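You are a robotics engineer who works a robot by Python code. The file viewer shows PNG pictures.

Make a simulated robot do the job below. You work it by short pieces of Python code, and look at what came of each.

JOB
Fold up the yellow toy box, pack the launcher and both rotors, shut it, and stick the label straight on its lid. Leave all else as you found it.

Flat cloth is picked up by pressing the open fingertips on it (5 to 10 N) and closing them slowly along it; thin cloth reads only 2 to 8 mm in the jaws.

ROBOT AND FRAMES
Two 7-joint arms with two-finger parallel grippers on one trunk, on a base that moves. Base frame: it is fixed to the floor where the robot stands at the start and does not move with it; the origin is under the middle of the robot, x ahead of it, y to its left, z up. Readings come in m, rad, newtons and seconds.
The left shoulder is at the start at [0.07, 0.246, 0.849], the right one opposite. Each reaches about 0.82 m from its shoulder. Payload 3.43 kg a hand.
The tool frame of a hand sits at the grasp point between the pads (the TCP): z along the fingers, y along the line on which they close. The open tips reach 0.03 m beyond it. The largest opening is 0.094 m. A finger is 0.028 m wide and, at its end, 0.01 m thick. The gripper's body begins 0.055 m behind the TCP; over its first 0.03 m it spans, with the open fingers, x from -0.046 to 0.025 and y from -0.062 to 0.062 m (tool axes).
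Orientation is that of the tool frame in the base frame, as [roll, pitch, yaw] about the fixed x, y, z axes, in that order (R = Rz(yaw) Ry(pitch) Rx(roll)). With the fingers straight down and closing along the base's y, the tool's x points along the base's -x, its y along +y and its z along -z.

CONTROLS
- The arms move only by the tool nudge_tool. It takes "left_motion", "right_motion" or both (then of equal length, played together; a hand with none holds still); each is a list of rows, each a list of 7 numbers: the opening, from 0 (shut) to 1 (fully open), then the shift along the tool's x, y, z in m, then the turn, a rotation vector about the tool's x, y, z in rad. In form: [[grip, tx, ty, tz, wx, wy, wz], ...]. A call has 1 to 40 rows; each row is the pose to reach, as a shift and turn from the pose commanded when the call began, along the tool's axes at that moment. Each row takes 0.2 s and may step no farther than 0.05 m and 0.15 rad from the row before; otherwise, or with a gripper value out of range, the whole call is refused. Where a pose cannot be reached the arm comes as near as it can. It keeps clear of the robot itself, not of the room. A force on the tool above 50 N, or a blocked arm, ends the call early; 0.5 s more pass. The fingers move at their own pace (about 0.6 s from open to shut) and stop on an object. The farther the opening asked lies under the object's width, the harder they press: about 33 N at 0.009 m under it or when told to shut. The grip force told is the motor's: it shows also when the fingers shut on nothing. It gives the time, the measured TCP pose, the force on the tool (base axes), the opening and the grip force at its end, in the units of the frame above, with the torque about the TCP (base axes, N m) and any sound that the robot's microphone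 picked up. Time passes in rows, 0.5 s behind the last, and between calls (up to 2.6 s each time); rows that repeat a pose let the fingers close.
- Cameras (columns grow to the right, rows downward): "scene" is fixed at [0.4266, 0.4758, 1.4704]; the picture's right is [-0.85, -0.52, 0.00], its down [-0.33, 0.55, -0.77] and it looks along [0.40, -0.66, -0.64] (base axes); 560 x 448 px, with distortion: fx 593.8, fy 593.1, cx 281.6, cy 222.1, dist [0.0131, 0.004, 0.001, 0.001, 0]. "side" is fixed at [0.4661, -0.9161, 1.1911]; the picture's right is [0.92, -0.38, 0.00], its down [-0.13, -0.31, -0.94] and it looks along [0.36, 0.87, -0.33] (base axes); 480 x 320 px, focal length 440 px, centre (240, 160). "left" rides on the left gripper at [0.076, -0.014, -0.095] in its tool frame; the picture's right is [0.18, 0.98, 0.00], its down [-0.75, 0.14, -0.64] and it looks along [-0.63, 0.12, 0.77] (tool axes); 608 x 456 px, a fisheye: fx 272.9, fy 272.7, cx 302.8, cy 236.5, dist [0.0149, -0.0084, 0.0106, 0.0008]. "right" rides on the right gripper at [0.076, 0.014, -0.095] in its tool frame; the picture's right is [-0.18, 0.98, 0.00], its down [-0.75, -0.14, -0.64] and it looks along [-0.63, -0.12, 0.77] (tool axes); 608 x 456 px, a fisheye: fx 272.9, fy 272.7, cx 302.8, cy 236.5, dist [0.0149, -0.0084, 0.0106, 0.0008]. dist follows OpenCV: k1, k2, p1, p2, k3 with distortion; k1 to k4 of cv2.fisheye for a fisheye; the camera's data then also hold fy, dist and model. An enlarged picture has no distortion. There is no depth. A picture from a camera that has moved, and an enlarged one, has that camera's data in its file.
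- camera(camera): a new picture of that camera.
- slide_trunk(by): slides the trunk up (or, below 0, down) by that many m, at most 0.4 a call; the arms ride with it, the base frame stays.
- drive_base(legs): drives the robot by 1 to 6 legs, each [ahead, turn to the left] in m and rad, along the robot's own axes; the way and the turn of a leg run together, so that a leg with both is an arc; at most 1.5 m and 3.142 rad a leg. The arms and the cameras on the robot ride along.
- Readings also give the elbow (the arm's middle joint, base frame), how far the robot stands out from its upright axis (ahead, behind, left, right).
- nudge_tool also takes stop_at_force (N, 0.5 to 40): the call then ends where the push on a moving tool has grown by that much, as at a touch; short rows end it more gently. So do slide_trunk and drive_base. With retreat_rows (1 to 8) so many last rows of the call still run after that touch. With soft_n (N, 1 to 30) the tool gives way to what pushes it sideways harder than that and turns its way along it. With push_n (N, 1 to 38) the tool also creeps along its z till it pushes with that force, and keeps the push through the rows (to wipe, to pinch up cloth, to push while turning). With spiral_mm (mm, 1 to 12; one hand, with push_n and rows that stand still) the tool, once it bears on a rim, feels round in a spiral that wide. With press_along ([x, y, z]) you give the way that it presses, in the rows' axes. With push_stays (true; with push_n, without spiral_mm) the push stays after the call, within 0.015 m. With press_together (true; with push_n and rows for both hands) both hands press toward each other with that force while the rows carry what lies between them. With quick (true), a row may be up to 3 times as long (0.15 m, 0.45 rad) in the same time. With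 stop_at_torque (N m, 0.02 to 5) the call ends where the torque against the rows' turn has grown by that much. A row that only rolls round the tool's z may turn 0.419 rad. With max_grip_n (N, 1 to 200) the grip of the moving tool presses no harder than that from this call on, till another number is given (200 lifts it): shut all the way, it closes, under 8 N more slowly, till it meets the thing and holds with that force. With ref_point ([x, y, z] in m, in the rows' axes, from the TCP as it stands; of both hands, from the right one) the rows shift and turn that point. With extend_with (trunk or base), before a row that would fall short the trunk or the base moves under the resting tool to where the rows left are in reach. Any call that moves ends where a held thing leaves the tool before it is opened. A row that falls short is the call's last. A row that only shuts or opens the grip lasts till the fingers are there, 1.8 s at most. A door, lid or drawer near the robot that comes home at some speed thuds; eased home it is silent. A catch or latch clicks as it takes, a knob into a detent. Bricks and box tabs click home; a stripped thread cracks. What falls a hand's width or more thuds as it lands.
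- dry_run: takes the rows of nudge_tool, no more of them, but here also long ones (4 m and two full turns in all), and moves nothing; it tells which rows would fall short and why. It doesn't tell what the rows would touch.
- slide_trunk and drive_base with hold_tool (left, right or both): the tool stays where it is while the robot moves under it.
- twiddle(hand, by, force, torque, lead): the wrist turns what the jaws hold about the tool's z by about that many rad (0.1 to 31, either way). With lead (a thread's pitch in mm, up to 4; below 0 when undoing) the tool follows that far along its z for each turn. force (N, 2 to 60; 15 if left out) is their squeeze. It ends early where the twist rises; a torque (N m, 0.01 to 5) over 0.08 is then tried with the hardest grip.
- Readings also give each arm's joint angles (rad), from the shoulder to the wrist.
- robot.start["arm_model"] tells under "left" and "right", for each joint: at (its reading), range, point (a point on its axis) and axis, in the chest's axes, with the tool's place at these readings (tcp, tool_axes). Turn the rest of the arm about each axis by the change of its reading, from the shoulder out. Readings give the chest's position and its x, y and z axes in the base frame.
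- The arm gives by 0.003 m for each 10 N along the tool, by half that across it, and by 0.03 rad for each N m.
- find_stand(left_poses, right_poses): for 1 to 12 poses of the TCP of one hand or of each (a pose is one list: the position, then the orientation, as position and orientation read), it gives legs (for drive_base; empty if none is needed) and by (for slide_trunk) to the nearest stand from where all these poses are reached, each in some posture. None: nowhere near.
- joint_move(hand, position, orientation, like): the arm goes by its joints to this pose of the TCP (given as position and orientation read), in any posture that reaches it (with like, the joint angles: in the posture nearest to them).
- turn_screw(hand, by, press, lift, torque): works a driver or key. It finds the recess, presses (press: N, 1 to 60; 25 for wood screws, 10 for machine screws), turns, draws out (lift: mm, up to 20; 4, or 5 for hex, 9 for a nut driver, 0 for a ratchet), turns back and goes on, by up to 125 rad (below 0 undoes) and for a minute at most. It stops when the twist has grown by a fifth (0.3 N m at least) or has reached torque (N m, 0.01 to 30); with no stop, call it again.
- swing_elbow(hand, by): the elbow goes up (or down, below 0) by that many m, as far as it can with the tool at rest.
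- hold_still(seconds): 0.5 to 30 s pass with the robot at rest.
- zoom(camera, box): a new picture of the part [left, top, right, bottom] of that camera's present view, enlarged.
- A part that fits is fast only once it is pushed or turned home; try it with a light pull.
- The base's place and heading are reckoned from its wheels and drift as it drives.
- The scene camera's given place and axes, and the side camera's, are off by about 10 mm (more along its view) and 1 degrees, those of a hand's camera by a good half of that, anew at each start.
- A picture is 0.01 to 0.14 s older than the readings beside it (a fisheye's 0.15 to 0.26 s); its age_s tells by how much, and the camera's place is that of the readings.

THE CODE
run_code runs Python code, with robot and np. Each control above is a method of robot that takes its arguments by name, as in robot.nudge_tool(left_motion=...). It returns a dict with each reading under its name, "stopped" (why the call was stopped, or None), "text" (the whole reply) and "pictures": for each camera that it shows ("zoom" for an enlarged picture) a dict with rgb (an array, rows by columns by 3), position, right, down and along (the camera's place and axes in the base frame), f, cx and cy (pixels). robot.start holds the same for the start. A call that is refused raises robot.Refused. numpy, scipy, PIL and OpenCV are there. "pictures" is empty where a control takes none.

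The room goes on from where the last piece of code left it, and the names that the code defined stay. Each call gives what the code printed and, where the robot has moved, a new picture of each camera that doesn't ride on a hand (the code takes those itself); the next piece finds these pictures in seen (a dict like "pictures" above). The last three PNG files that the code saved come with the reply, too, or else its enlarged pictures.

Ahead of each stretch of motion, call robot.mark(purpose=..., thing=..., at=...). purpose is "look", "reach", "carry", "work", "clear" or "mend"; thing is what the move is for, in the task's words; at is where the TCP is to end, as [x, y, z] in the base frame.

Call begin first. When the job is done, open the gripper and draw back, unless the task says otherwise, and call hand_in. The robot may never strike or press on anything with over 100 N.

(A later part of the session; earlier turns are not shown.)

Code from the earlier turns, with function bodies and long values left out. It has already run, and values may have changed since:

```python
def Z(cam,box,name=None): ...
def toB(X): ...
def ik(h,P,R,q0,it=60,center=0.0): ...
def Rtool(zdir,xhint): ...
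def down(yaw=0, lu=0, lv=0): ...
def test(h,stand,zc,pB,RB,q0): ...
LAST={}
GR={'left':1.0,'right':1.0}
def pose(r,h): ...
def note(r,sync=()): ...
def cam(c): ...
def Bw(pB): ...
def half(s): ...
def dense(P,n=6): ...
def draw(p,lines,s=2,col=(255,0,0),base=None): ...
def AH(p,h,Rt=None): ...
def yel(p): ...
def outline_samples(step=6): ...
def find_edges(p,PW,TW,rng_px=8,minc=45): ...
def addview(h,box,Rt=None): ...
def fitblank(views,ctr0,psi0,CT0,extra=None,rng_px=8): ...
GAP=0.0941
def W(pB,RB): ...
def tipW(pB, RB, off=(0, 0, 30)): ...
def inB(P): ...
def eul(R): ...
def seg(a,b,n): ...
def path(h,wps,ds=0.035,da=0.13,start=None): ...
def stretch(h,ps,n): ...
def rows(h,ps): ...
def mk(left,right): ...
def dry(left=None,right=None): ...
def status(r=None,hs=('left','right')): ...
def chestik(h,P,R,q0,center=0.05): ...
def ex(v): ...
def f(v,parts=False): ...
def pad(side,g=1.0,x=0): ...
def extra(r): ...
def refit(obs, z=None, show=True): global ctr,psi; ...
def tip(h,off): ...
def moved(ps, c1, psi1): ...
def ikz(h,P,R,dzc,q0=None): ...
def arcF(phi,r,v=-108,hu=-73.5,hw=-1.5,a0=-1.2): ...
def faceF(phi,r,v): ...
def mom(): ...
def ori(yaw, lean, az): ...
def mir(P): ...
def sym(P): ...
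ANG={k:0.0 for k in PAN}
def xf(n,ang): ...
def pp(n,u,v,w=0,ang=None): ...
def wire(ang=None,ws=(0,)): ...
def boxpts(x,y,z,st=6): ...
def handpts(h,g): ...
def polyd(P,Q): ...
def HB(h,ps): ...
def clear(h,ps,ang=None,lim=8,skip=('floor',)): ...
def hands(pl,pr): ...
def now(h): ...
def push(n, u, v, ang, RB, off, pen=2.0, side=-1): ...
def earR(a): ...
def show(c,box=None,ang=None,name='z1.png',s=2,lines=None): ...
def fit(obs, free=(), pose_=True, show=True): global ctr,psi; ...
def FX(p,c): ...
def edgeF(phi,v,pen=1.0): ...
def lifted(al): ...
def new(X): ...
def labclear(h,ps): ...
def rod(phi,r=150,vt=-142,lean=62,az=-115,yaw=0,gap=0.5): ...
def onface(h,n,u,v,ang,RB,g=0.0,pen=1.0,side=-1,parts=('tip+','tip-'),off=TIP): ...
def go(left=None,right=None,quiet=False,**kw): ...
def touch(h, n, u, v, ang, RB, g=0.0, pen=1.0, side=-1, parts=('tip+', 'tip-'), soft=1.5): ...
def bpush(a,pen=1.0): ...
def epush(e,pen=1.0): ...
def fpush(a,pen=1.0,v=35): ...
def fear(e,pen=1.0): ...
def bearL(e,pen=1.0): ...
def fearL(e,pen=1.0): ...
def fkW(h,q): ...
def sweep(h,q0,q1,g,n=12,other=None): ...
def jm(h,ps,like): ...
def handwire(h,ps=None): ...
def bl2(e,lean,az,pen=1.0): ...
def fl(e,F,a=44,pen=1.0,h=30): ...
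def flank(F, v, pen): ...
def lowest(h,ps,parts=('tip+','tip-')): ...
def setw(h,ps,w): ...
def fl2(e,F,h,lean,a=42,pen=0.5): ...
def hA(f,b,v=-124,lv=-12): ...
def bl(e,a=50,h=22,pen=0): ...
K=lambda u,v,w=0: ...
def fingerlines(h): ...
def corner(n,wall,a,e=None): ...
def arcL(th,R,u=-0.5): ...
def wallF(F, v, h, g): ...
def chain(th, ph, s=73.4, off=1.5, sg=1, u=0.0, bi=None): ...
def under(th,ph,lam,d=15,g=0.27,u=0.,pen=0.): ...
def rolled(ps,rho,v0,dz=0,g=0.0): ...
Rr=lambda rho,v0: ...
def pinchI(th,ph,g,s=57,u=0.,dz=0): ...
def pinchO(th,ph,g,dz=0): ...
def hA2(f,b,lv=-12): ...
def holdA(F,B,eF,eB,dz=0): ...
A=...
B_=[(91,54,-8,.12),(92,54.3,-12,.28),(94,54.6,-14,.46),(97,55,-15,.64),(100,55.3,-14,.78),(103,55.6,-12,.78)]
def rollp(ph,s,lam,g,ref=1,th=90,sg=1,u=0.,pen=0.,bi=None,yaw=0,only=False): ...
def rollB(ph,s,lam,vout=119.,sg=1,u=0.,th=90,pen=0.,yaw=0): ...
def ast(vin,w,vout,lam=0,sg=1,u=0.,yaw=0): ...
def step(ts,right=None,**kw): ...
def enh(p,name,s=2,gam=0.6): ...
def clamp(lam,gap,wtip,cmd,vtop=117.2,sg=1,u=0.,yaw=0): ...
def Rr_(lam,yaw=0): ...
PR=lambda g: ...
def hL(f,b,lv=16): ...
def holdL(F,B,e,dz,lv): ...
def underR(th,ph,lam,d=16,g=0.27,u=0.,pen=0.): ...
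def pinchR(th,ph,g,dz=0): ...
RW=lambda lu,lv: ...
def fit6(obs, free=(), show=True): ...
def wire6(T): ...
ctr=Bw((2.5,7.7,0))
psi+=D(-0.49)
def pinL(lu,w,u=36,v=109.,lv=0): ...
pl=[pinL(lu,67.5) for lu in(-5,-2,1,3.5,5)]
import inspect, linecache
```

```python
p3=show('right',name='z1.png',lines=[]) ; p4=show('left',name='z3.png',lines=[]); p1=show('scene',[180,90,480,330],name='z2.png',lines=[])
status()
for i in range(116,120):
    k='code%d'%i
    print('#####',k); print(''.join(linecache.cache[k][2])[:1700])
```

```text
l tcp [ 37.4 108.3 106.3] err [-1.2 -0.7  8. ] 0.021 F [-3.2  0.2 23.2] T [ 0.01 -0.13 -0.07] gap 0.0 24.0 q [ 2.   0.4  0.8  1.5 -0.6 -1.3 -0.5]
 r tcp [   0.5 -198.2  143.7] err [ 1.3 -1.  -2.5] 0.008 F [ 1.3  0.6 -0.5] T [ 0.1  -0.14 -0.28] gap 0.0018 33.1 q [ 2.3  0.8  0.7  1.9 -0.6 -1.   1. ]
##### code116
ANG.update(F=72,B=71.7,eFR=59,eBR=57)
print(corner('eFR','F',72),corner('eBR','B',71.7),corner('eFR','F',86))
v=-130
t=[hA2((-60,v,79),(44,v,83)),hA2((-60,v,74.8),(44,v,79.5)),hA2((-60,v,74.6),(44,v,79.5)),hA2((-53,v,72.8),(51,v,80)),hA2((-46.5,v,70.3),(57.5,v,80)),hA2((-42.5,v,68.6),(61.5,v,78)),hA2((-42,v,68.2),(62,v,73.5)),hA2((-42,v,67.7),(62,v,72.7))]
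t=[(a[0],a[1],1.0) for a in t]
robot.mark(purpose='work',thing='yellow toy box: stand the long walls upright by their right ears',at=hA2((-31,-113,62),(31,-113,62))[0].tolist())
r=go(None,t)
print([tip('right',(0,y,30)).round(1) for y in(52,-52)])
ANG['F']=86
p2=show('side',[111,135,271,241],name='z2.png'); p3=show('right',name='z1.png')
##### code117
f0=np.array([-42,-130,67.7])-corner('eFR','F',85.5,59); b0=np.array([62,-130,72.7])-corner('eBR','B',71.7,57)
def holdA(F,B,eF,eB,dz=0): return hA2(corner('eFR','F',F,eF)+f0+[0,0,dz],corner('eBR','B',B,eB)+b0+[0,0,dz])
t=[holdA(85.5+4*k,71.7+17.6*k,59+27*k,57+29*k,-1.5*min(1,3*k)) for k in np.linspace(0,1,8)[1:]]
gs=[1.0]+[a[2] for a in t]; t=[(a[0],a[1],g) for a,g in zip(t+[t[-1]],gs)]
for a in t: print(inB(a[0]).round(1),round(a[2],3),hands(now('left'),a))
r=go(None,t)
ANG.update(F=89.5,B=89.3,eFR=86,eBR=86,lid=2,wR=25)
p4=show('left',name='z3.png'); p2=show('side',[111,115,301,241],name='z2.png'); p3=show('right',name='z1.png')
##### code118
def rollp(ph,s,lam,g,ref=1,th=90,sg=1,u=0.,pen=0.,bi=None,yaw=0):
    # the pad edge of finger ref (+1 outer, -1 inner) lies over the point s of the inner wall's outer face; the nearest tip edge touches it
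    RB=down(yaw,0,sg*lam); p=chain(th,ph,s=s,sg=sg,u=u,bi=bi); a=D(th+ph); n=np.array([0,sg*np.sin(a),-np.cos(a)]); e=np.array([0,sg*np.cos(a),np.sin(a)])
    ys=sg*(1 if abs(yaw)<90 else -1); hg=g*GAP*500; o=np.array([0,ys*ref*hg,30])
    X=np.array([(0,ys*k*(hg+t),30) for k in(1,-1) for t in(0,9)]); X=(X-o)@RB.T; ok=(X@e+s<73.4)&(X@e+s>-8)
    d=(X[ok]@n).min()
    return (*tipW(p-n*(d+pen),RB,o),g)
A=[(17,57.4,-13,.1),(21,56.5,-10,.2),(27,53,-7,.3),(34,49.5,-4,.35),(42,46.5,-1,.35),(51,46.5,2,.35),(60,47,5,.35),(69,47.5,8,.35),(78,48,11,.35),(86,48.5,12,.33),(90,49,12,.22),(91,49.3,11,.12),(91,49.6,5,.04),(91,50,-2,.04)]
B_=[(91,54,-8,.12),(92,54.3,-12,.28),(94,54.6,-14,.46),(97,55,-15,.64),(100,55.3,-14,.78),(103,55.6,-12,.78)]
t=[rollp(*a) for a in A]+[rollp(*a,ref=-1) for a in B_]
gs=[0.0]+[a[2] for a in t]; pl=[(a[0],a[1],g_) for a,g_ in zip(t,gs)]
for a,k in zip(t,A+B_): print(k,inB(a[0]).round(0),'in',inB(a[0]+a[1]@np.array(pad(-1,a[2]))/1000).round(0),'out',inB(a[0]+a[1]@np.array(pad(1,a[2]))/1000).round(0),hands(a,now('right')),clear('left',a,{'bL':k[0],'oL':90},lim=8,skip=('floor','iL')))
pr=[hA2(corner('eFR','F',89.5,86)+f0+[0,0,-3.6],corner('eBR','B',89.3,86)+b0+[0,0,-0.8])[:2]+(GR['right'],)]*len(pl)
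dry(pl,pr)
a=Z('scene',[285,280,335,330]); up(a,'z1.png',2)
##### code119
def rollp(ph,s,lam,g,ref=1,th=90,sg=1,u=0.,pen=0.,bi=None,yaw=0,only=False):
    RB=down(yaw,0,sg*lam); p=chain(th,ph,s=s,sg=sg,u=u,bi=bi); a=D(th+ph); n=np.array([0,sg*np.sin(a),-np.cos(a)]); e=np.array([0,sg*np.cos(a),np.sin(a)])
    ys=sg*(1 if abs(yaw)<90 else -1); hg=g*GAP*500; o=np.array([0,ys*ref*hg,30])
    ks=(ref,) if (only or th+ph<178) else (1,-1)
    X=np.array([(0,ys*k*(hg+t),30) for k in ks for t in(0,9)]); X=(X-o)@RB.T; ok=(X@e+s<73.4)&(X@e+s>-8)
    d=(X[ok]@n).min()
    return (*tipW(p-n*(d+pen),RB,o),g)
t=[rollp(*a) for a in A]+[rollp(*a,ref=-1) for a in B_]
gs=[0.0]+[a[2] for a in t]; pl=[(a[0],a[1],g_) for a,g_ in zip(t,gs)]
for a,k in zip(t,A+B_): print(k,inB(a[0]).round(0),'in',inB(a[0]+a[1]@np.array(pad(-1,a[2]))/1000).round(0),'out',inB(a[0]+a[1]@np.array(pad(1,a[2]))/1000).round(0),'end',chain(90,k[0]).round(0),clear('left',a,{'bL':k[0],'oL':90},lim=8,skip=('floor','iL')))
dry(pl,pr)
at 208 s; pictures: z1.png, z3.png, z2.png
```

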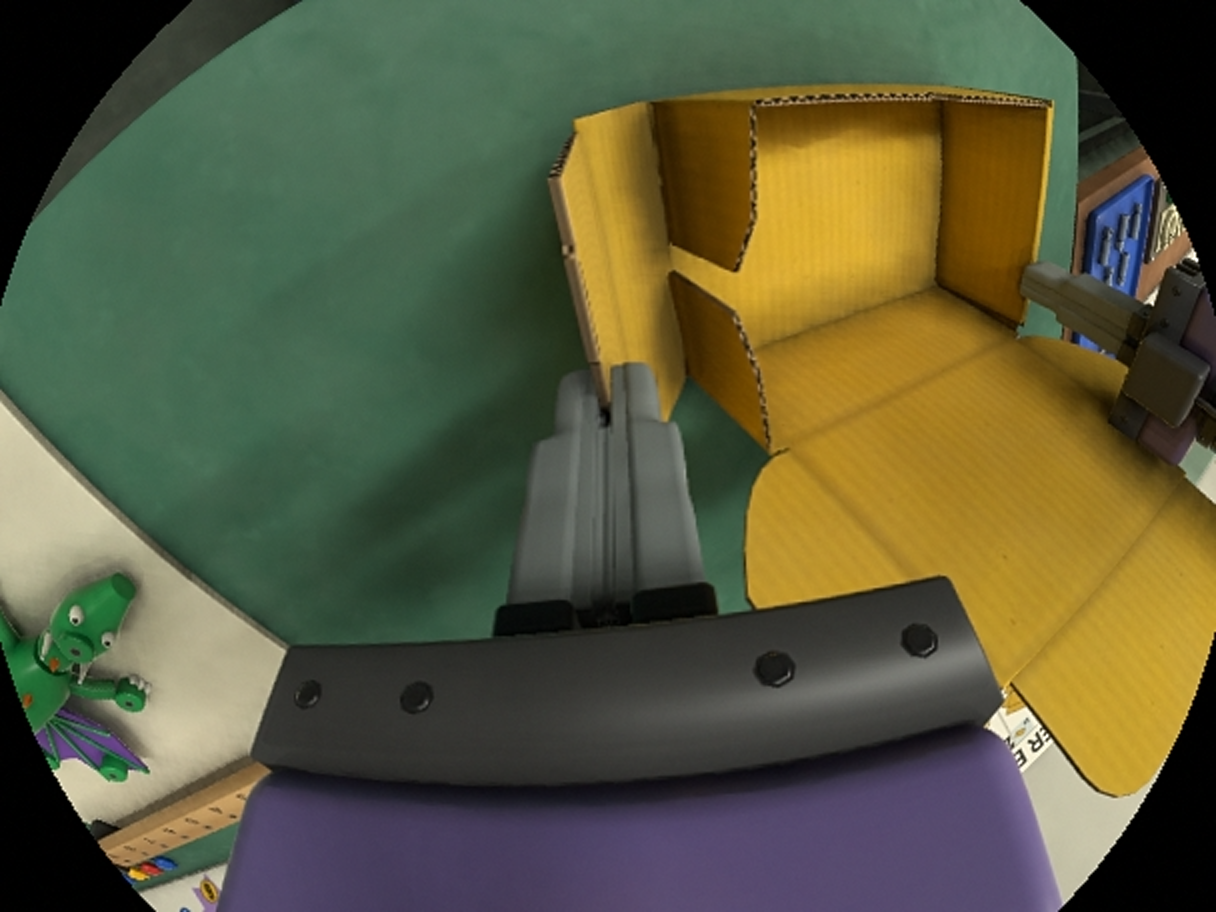

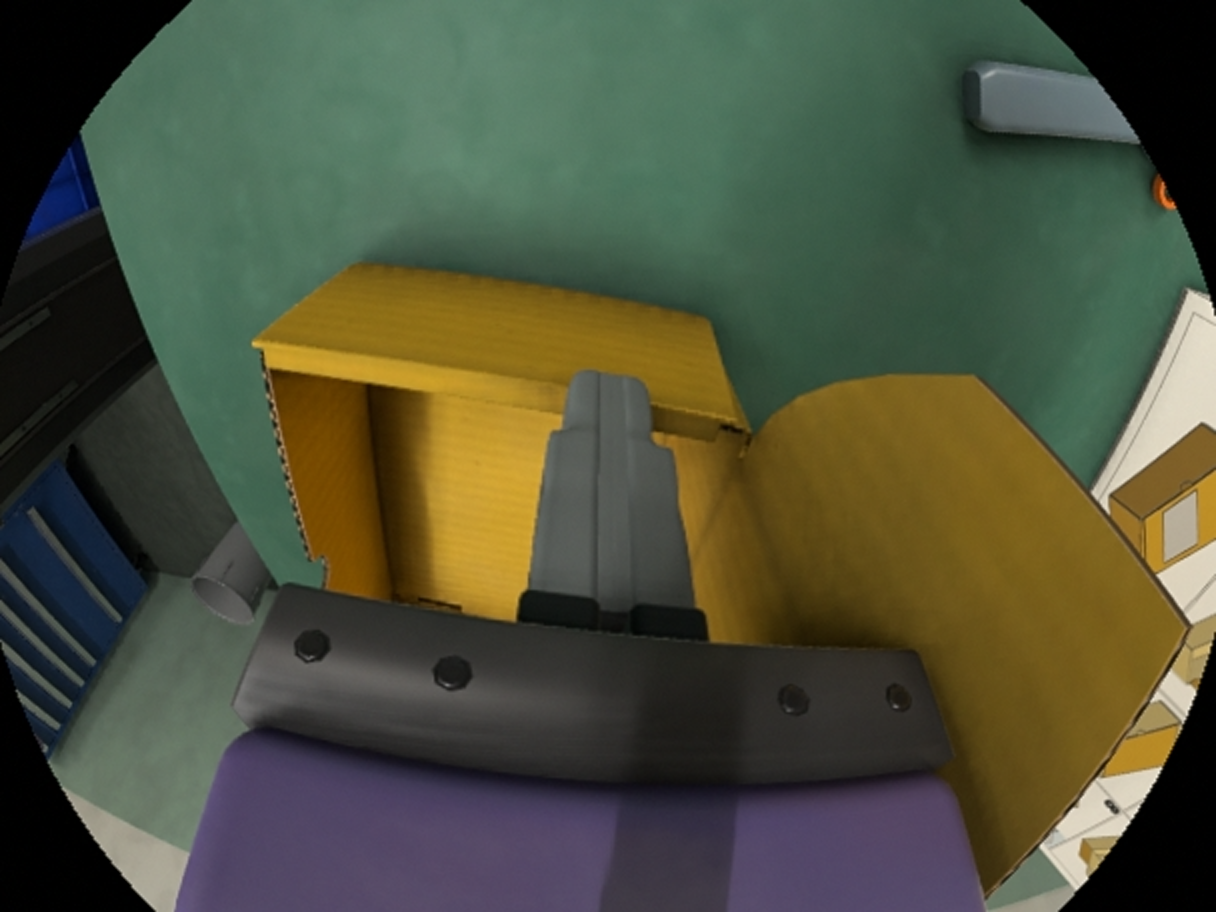

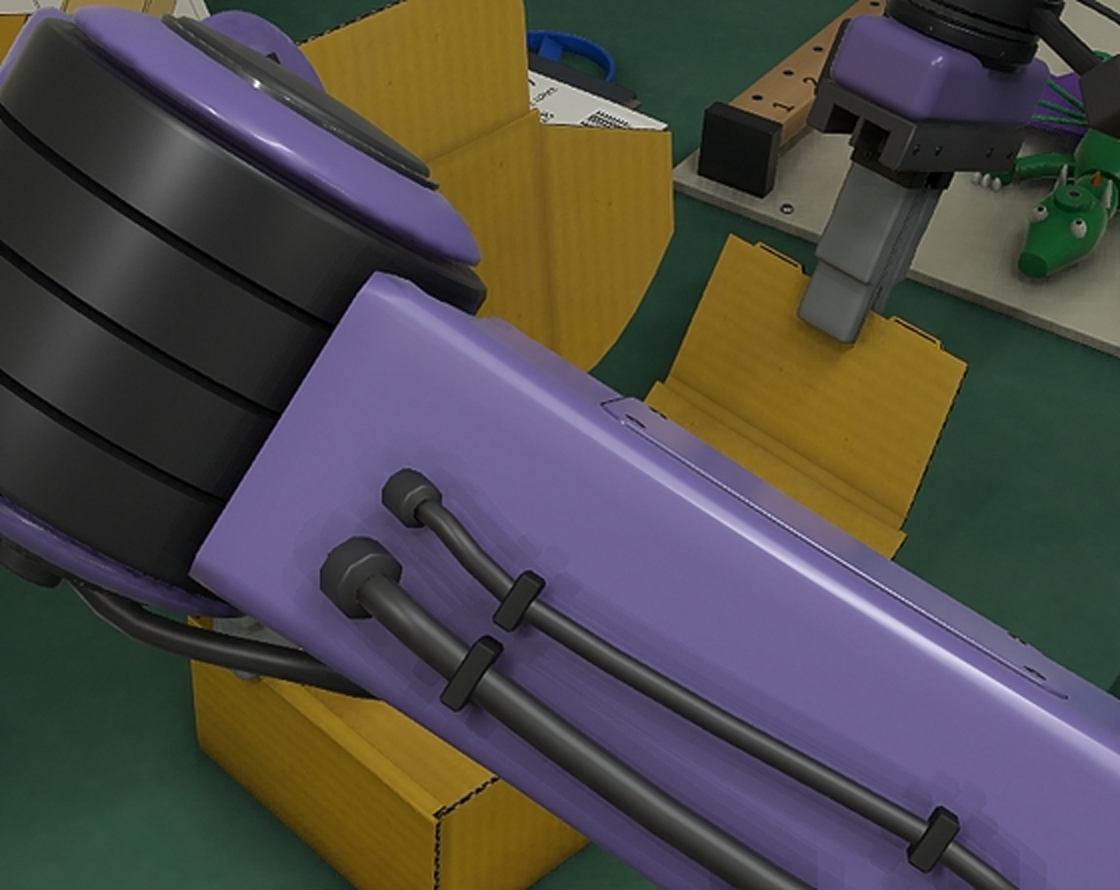

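```python
ANG['lid']=-7
T=[(48,18,22,0.04),(50,17,22,0.12),(54,15.5,20,0.12),(59,14,16,0.12),(64,12.5,12,0.12),(69,12,8,0.12),(74,12,4,0.12)]
t=[underR(a,p,l,g=g_,u=-0.5) for a,p,l,g_ in T]
gs=[0.04]+[a[2] for a in t]; pr=[(a[0],a[1],g_) for a,g_ in zip(t,gs)]
pl=[pinL(min(6.5,5+0.75*(k+1)),67.5) for k in range(len(pr))]
for a,b in zip(pl,pr): print(inB(b[0]).round(1),hands(a,b),clear('right',b,lim=8,skip=('floor','iR','bR','oR')),ikz('right',b[0],b[1],0)[0][3:])
dry(pl,pr)
robot.mark(purpose='work',thing='yellow toy box: raise the right side wall',at=underR(89.5,16,-15,g=0.12)[0].tolist())
r=go(pl,pr)
ANG.update(oR=74,bR=12,eFR=90,eBR=88,lid=-8)
p3=show('right',name='z1.png'); p2=show('side',[130,40,310,250],name='z2.png')
```

```text
[  -0.5 -198.9  139.6] 228.3 {} [ 1.92 -0.69 -1.02  1.  ]
[  -0.5 -192.2  143.2] 221.4 {} [ 1.92 -0.69 -1.02  1.01]
[  -0.5 -184.4  147.8] 210.8 {} [ 1.92 -0.68 -1.03  1.05]
[  -0.5 -173.3  152.9] 194.9 {} [ 1.9  -0.68 -1.06  1.13]
[  -0.5 -161.9  157.2] 179.1 {} [ 1.88 -0.67 -1.1   1.19]
[  -0.5 -148.9  160.9] 161.1 {} [ 1.85 -0.64 -1.14  1.26]
[  -0.5 -134.8  163.6] 141.7 {} [ 1.81 -0.62 -1.19  1.32]
DRY 7 every row is in reach
 >> None | stops so far: 1, the hardest at 54 N
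 l tcp [ 37.8 108.  105.1] err [-1.6 -1.   6.7] 0.022 F [-3.7  0.  22.6] T [-0.11 -0.09  0.02] gap 0.0 24.1 q [ 2.   0.4  0.8  1.5 -0.6 -1.4 -0.5]
 r tcp [   0.2 -137.   161.7] err [ 0.7 -2.2 -1.9] 0.007 F [-0.3 -1.3  0. ] T [0.01 0.01 0.05] gap 0.0116 0.1 q [ 2.3  0.4  0.7  1.8 -0.6 -1.1  1.3]
at 211 s; pictures: scene, side, z1.png, z2.png
```

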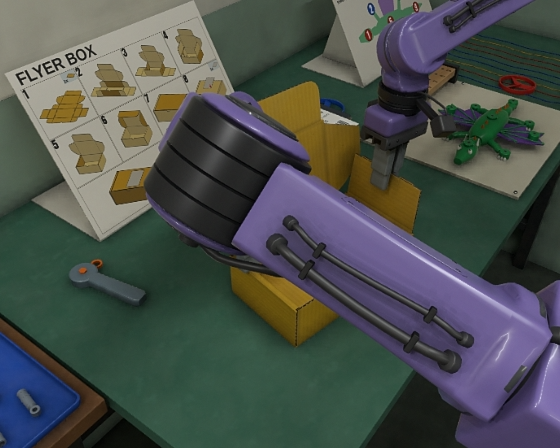

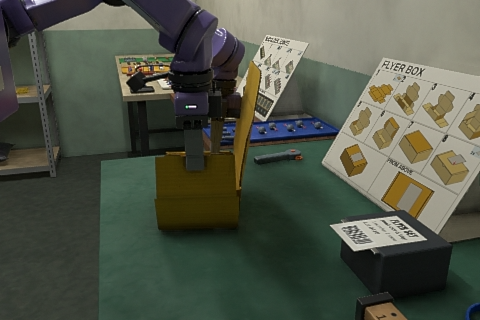

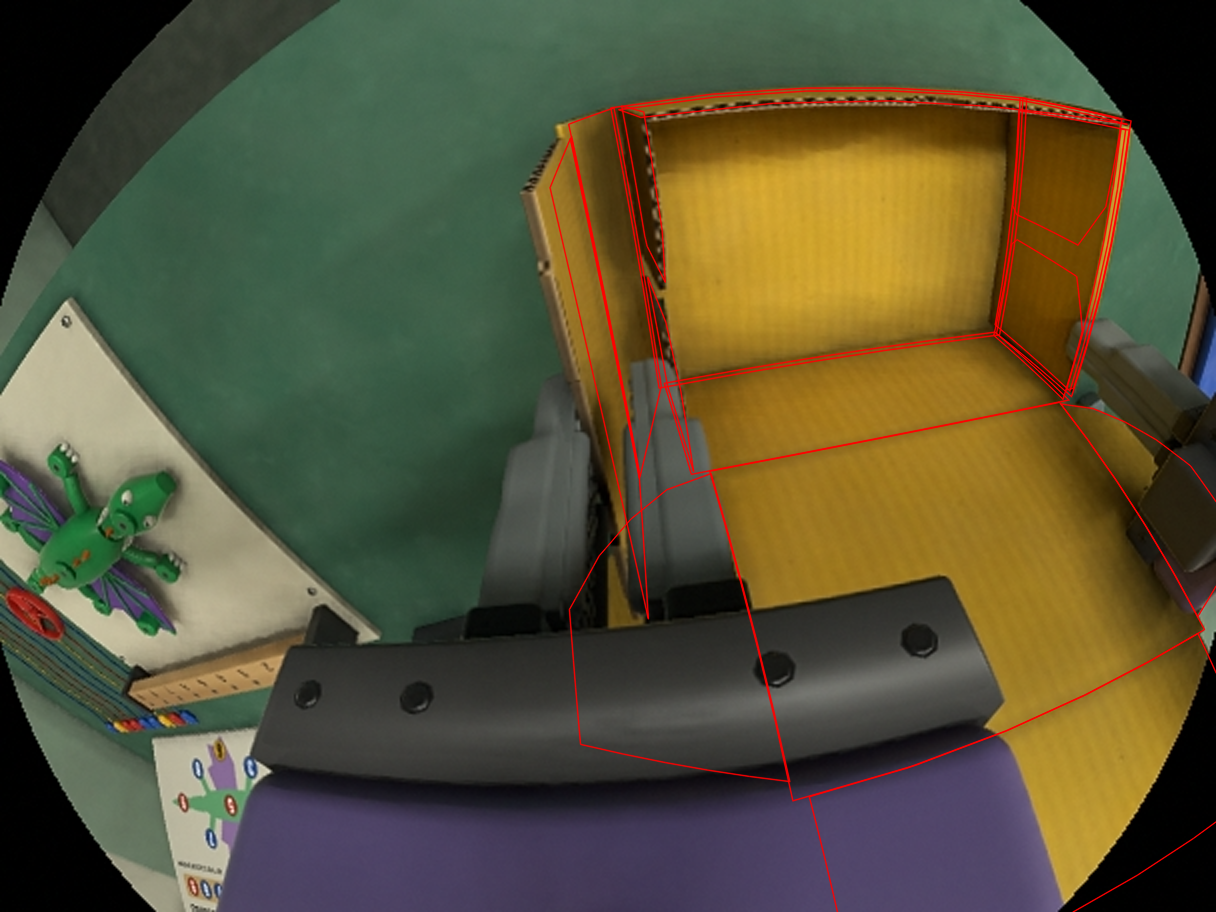

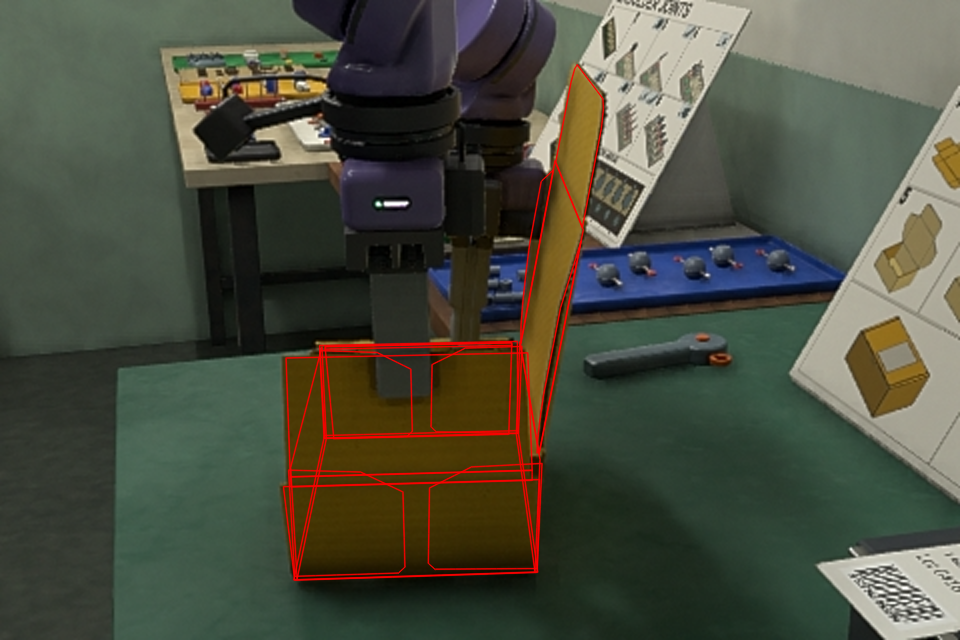

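```python
T=[(79,13,-1,0.12),(83.5,14,-6,0.12),(87.5,15,-10,0.12),(90,17,-13,0.12)]
t=[underR(a,p,l,g=g_,u=-0.5) for a,p,l,g_ in T]+[rollp(*a,sg=-1) for a in A[1:10]]
gs=[0.12]+[a[2] for a in t]; pr=[(a[0],a[1],g_) for a,g_ in zip(t,gs)]
lus=[6.5]*5+[5,3,1,-1,-3,-5,-6,-6]
pl=[pinL(l,67.5) for l in lus]
for a,b in zip(pl,pr): print(inB(b[0]).round(1),round(b[2],2),hands(a,b),clear('right',b,lim=8,skip=('floor','iR','bR','oR')),ikz('right',b[0],b[1],0)[0][3:])
dry(pl,pr)
robot.mark(purpose='work',thing='yellow toy box: roll the right inner wall over the ears',at=rollp(175,62,0,0.1,ref=-1,sg=-1)[0].tolist())
r=go(pl,pr)
ANG.update(oR=90,bR=86,eFR=90,eBR=90,lid=2)
p3=show('right',name='z1.png'); p2=show('side',[130,100,290,240],name='z2.png'); p4=show('left',name='z3.png')
```

```text
[  -0.5 -118.9  164.9] 0.12 118.1 {} [ 1.76 -0.58 -1.25  1.38]
[  -0.5 -104.4  164.8] 0.12 94.5 {} [ 1.7  -0.54 -1.33  1.44]
[ -0.5 -91.4 163.6] 0.12 71.0 {} [ 1.64 -0.51 -1.4   1.49]
[ -0.5 -81.4 161.7] 0.12 52.0 {} [ 1.58 -0.49 -1.46  1.53]
[ -0.  -76.3 159.8] 0.12 56.6 {} [ 1.59 -0.5  -1.41  1.51]
[ -0.  -68.7 154.3] 0.2 56.1 {} [ 1.6  -0.52 -1.35  1.49]
[  0.  -63.4 148.5] 0.3 56.0 {} [ 1.61 -0.55 -1.29  1.46]
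[  0.  -60.7 142.6] 0.35 58.0 {} [ 1.63 -0.57 -1.23  1.44]
[  0.  -56.3 137.6] 0.35 58.9 {} [ 1.64 -0.59 -1.17  1.41]
[ -0.  -52.6 131.9] 0.35 61.6 {} [ 1.66 -0.61 -1.11  1.38]
[ -0.  -50.  125.3] 0.35 64.2 {} [ 1.67 -0.64 -1.04  1.35]
[  0.  -48.6 117.9] 0.35 66.1 {} [ 1.69 -0.66 -0.98  1.32]
[ -0.  -48.4 111.7] 0.35 67.1 {} [ 1.69 -0.68 -0.95  1.31]
DRY 13 every row is in reach
 >> None | stops so far: 1, the hardest at 54 N
 l tcp [ 31.8 107.5 104.7] err [-1.1 -1.5  6.3] 0.017 F [-1.3 -1.8 23.1] T [-0.02  0.08 -0.01] gap 0.0 24.3 q [ 2.1  0.4  0.8  1.7 -0.9 -1.1 -0.4]
 r tcp [ -0.3 -48.9 109.3] err [-0.3 -0.5 -2.4] 0.009 F [ 1.9 -1.9  2.7] T [-0.1  -0.02  0.03] gap 0.0338 0.0 q [ 2.1  0.3  0.8  1.7 -0.6 -0.9  1.3]
at 214 s; pictures: scene, side, z1.png, z2.png, z3.png
```

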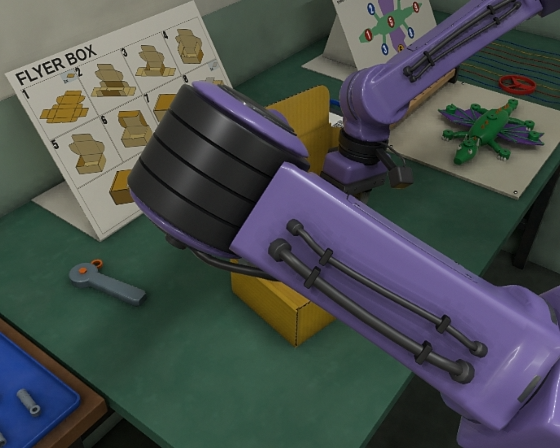

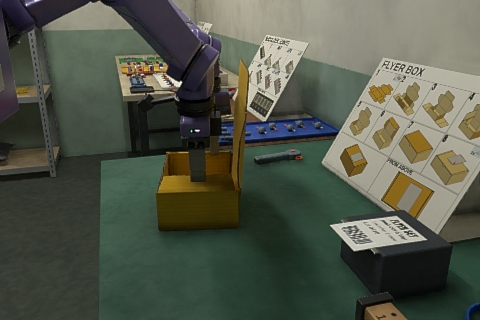

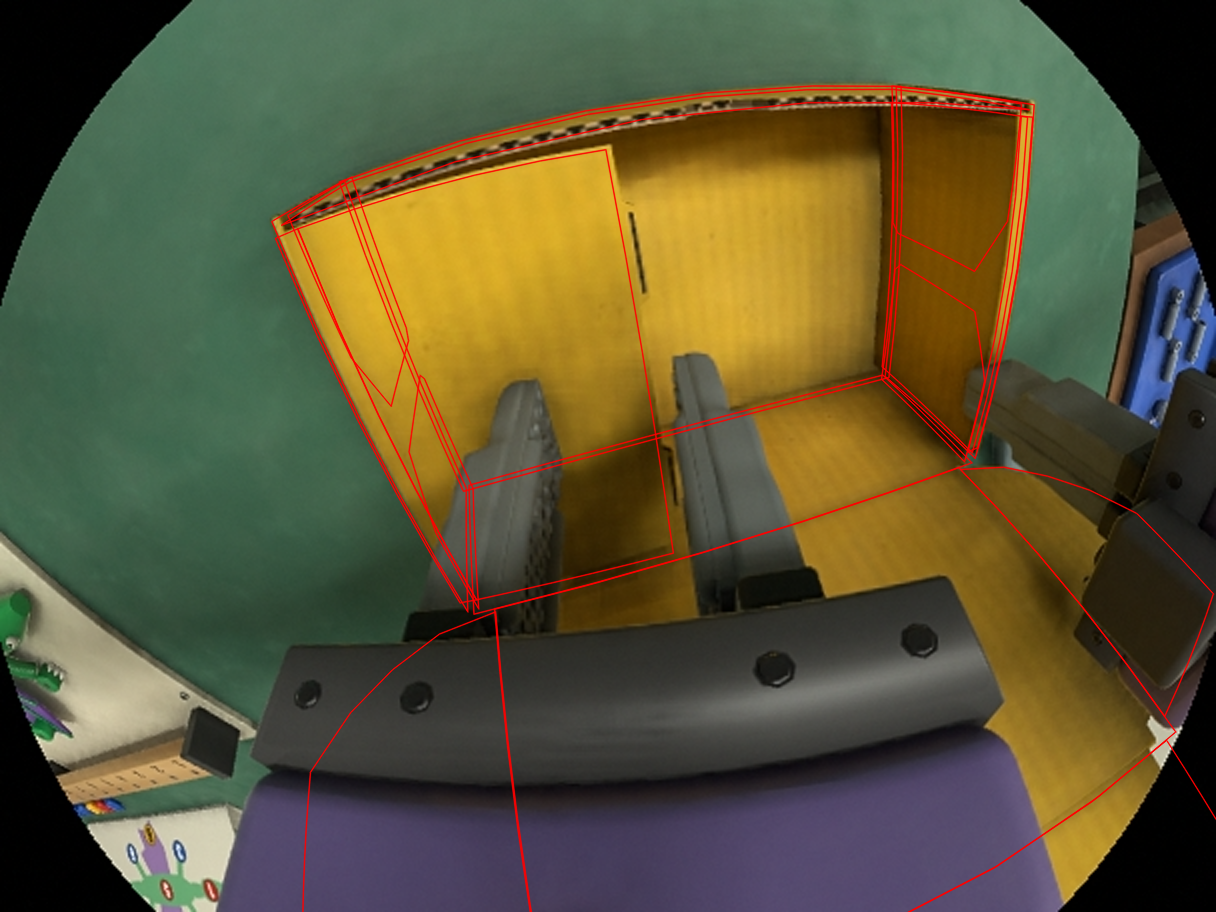

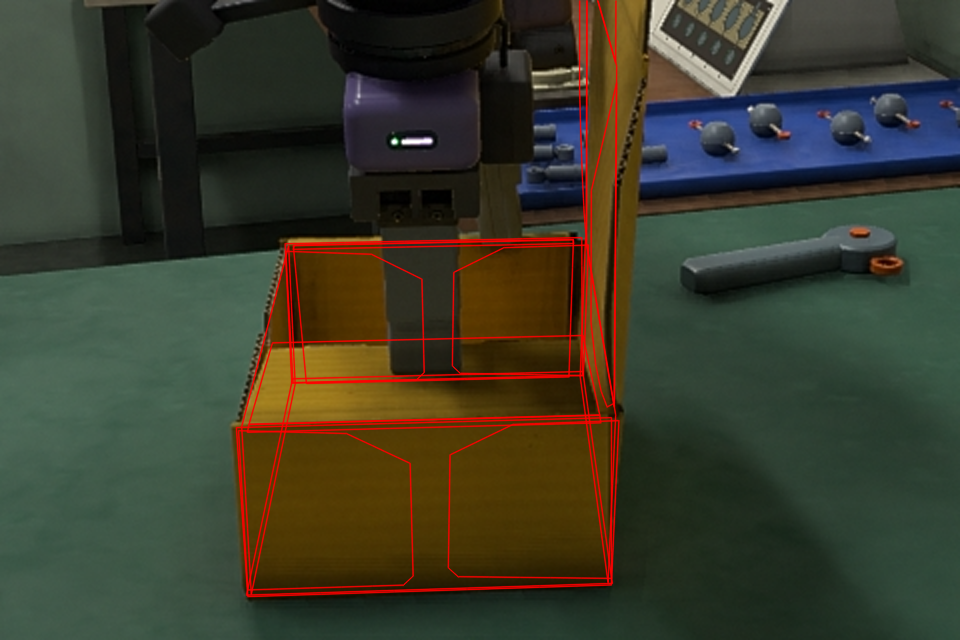

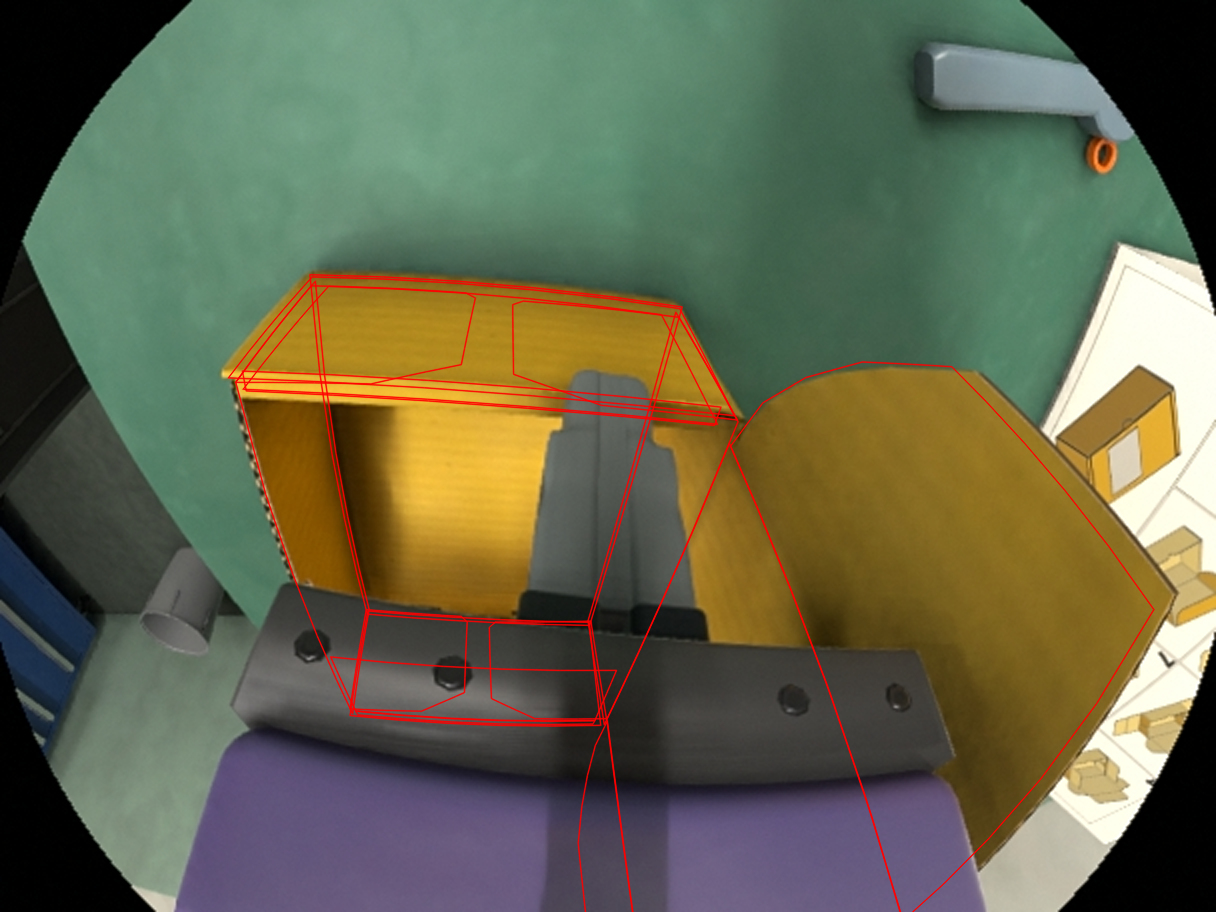

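```python
B2=[(91,54,-8,.12),(92,54.3,-11,.3),(94,54.6,-12,.5),(97,55,-13,.7),(100,55.3,-13,.85),(103,55.6,-12,.85)]
C=[(110,56,-9,129),(118,56.5,-6,129),(126,57.2,-3,129),(134,58,-1,129)]
t=[rollp(*a,sg=-1) for a in A[10:]]+[rollp(*a,ref=-1,sg=-1) for a in B2]+[rollB(*c,sg=-1) for c in C]+[ast(*a,sg=-1) for a in[(68.5,29,129),(72,24,127),(76,20,124),(79,17.5,122)]]
gs=[GR['right']]+[a[2] for a in t]; pr=[(a[0],a[1],g_) for a,g_ in zip(t+[t[-1]],gs)]
L=pinL(-6,67.5)
for a in t: print(inB(a[0]).round(0),round(a[2],3),'in',inB(a[0]+a[1]@np.array(pad(1,a[2]))/1000).round(0),'out',inB(a[0]+a[1]@np.array(pad(-1,a[2]))/1000).round(0),hands(L,a),clear('right',a,{'oR':90},lim=8,skip=('floor','iR','bR')))
dry(None,pr)
```

```text
[ -0. -53. 107.] 0.22 in [ -0. -36.  80.] out [  0. -56.  76.] 71.3 {}
[ -0. -56. 105.] 0.12 in [ -0. -45.  77.] out [ -0. -56.  75.] 74.0 {}
[ -0. -57. 104.] 0.04 in [ -0. -52.  74.] out [  0. -56.  74.] 67.7 {}
[  0. -53. 103.] 0.04 in [  0. -52.  73.] out [ -0. -55.  73.] 43.9 {}
[  0. -53. 105.] 0.12 in [ -0. -51.  74.] out [ -0. -63.  76.] 20.0 {}
[ -0. -59. 105.] 0.3 in [  0. -51.  73.] out [  0. -79.  79.] 16.1 {}
[ -0. -68. 105.] 0.5 in [  0. -51.  71.] out [  0. -97.  81.] 19.4 {}
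[ -0. -76. 104.] 0.7 in [ -0. -51.  67.] out [  -0. -115.   82.] 23.2 {}
[ -0. -83. 102.] 0.85 in [ -0. -51.  64.] out [  -0. -129.   82.] 29.9 {}
[  0. -84.  98.] 0.85 in [  0. -51.  60.] out [   0. -129.   77.] 34.9 {}
[  0. -86.  89.] 0.822 in [  0. -53.  53.] out [   0. -129.   65.] 48.8 {}
[  0. -89.  79.] 0.789 in [ -0. -55.  46.] out [   0. -129.   53.] 63.5 {}
[ -0. -92.  70.] 0.75 in [ -0. -59.  38.] out [  -0. -129.   42.] 79.4 {}
[  0. -95.  62.] 0.702 in [  0. -63.  32.] out [   0. -129.   33.] 90.9 {}
[  0. -99.  59.] 0.643 in [ -0. -69.  29.] out [   0. -129.   29.] 98.4 {}
[   0. -100.   54.] 0.584 in [  0. -72.  24.] out [  -0. -127.   24.] 99.4 {}
[  -0. -100.   50.] 0.51 in [ -0. -76.  20.] out [   0. -124.   20.] 99.8 {}
[  -0. -100.   47.] 0.457 in [ -0. -79.  17.] out [  -0. -122.   17.] 100.3 {}
DRY 19 every row is in reach
at 214 s; pictures: scene, side
```

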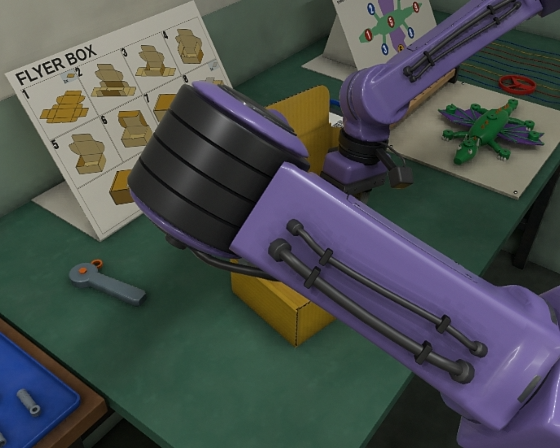

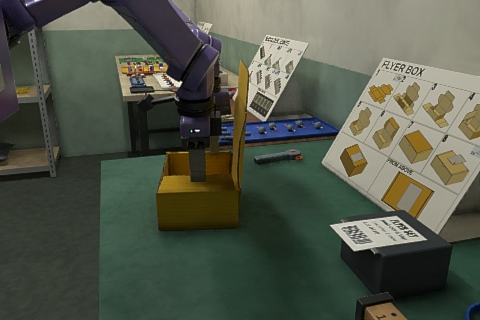

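```python
B2=[(91,54,-5,.12),(91,54.2,-7,.3),(91.5,54.4,-8,.5),(92,54.6,-8,.7),(95,55,-8,.84),(102,55.5,-8,.84)]
C=[(110,56,-7,129),(118,56.5,-5,129),(126,57.2,-3,129),(134,58,-1,129)]
t=[rollp(*a,sg=-1) for a in A[10:]]+[rollp(*a,ref=-1,sg=-1) for a in B2]+[rollB(*c,sg=-1) for c in C]+[ast(*a,sg=-1) for a in[(68.5,29,129),(72,24,127),(76,20,124),(79,18.5,122)]]
gs=[GR['right']]+[a[2] for a in t]; pr=[(a[0],a[1],g_) for a,g_ in zip(t+[t[-1]],gs)]
print([hands(L,a) for a in t])
def io(): 
    g=LAST['right_finger_gap']/GAP; print('   in',tip('right',pad(1,g)).round(1),'out',tip('right',pad(-1,g)).round(1))
r=go(None,pr[:14]); io()
if not r['stopped'] and LAST['right_wrist_force'][2]<9:
    r=go(None,pr[14:]); io()
ANG.update(bR=90,iR=64)
p3=show('right',name='z1.png'); p2=show('side',[130,100,290,240],name='z2.png')
```

```text
[71.3, 74.0, 67.7, 43.9, 33.3, 32.1, 36.5, 45.5, 51.7, 52.3, 57.8, 68.1, 79.4, 90.9, 98.4, 99.4, 99.8, 100.3]
 >> None | stops so far: 1, the hardest at 54 N
 l tcp [ 31.8 107.5 104.7] err [-1.1 -1.5  6.3] 0.018 F [-0.9 -2.  22. ] T [-0.05  0.13  0.03] gap 0.0 24.3 q [ 2.1  0.4  0.8  1.7 -0.9 -1.1 -0.4]
 r tcp [  1.7 -93.5  60.7] err [ 1.7  1.9 -1.5] 0.007 F [0.6 0.8 1.6] T [ 0.11 -0.05 -0.07] gap 0.0705 0.6 q [ 2.1  0.2  0.7  1.7 -0.7 -1.   1.3]
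   in [  1.7 -58.7  30.2] out [   2.  -129.2   31.2]
 >> None | stops so far: 1, the hardest at 54 N
 l tcp [ 31.8 107.6 104.7] err [-1.  -1.4  6.3] 0.018 F [-2.2 -1.6 22.3] T [-0.05  0.1   0.02] gap 0.0 23.6 q [ 2.1  0.4  0.8  1.7 -0.9 -1.1 -0.4]
 r tcp [  2.3 -99.6  46.2] err [ 2.3  0.9 -2.3] 0.006 F [-0.6  1.9  0.5] T [0.04 0.04 0.02] gap 0.0433 0.6 q [ 2.1  0.2  0.6  1.7 -0.7 -0.9  1.3]
   in [  2.4 -77.8  16.3] out [   2.5 -121.1   16.1]
at 219 s; pictures: scene, side, z1.png, z2.png
```

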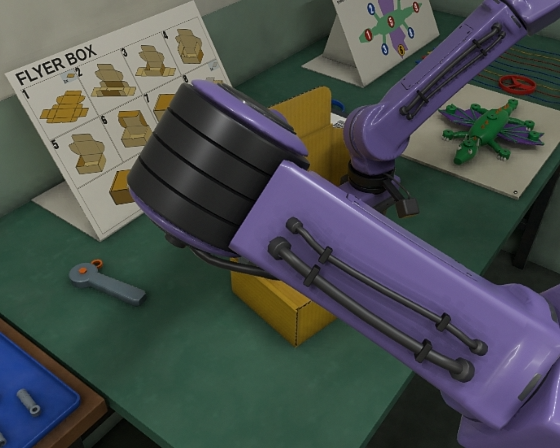

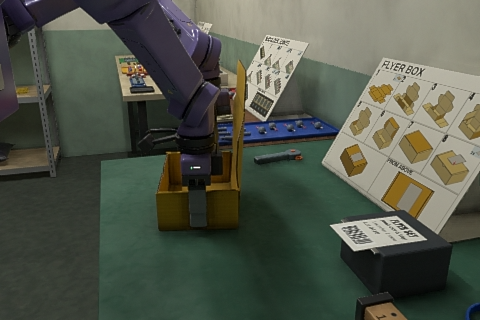

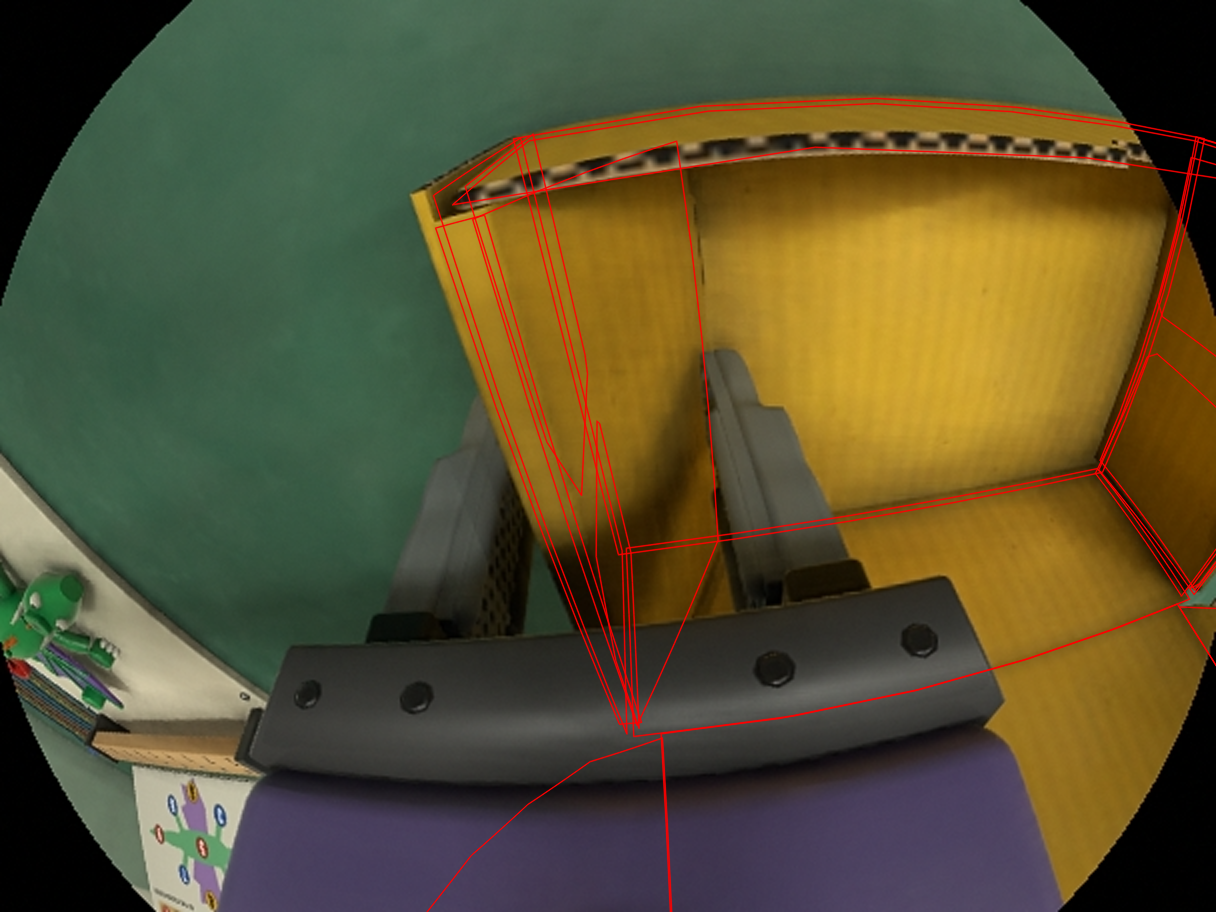

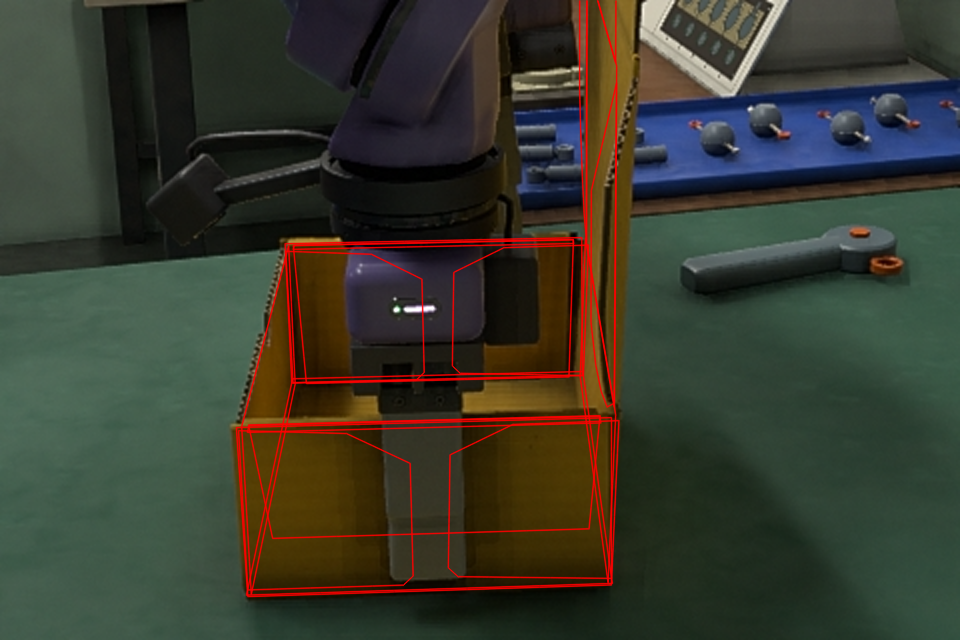

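```python
t=[ast(84,19,120.3,sg=-1,u=-1),ast(89,19,119.2,sg=-1,u=-1),clamp(-2,25,19.5,25,118.6,sg=-1,u=-1),clamp(-4.5,22,19.5,22,118.2,sg=-1,u=-1),clamp(-6.5,20,19.5,17,117.8,sg=-1,u=-1),clamp(-7.5,19.6,19,13.5,117.5,sg=-1,u=-1),clamp(-7.5,19.6,19,13.5,117.5,sg=-1,u=-1)]
gs=[GR['right']]+[a[2] for a in t]; pr=[(a[0],a[1],g_) for a,g_ in zip(t+[t[-1]],gs)]
r=go(None,pr); io()
a=Z('side',[165,180,235,235]); enh(a,'z2.png')
b=Z('right',[240,75,400,235]); enh(b,'z1.png',1)
c=Z('left',[130,250,290,330]); enh(c,'z3.png',1)
```

```text
>> None | stops so far: 1, the hardest at 54 N
 l tcp [ 31.8 107.1 104.7] err [-1.1 -1.9  6.3] 0.021 F [-1.1 -4.4 22.3] T [-0.15  0.08  0.  ] gap 0.0 24.1 q [ 2.1  0.4  0.8  1.7 -0.9 -1.1 -0.4]
 r tcp [  -0.2 -109.4   46.6] err [ 0.8  1.9 -1.4] 0.021 F [0.5 5.9 2.6] T [ 0.56 -0.04  0.04] gap 0.0165 10.6 q [ 2.1  0.1  0.6  1.7 -0.7 -1.   1.4]
   in [  -0.1 -104.5   15.9] out [  -0.  -120.9   17.7]
at 221 s; pictures: scene, side, z2.png, z1.png, z3.png
```

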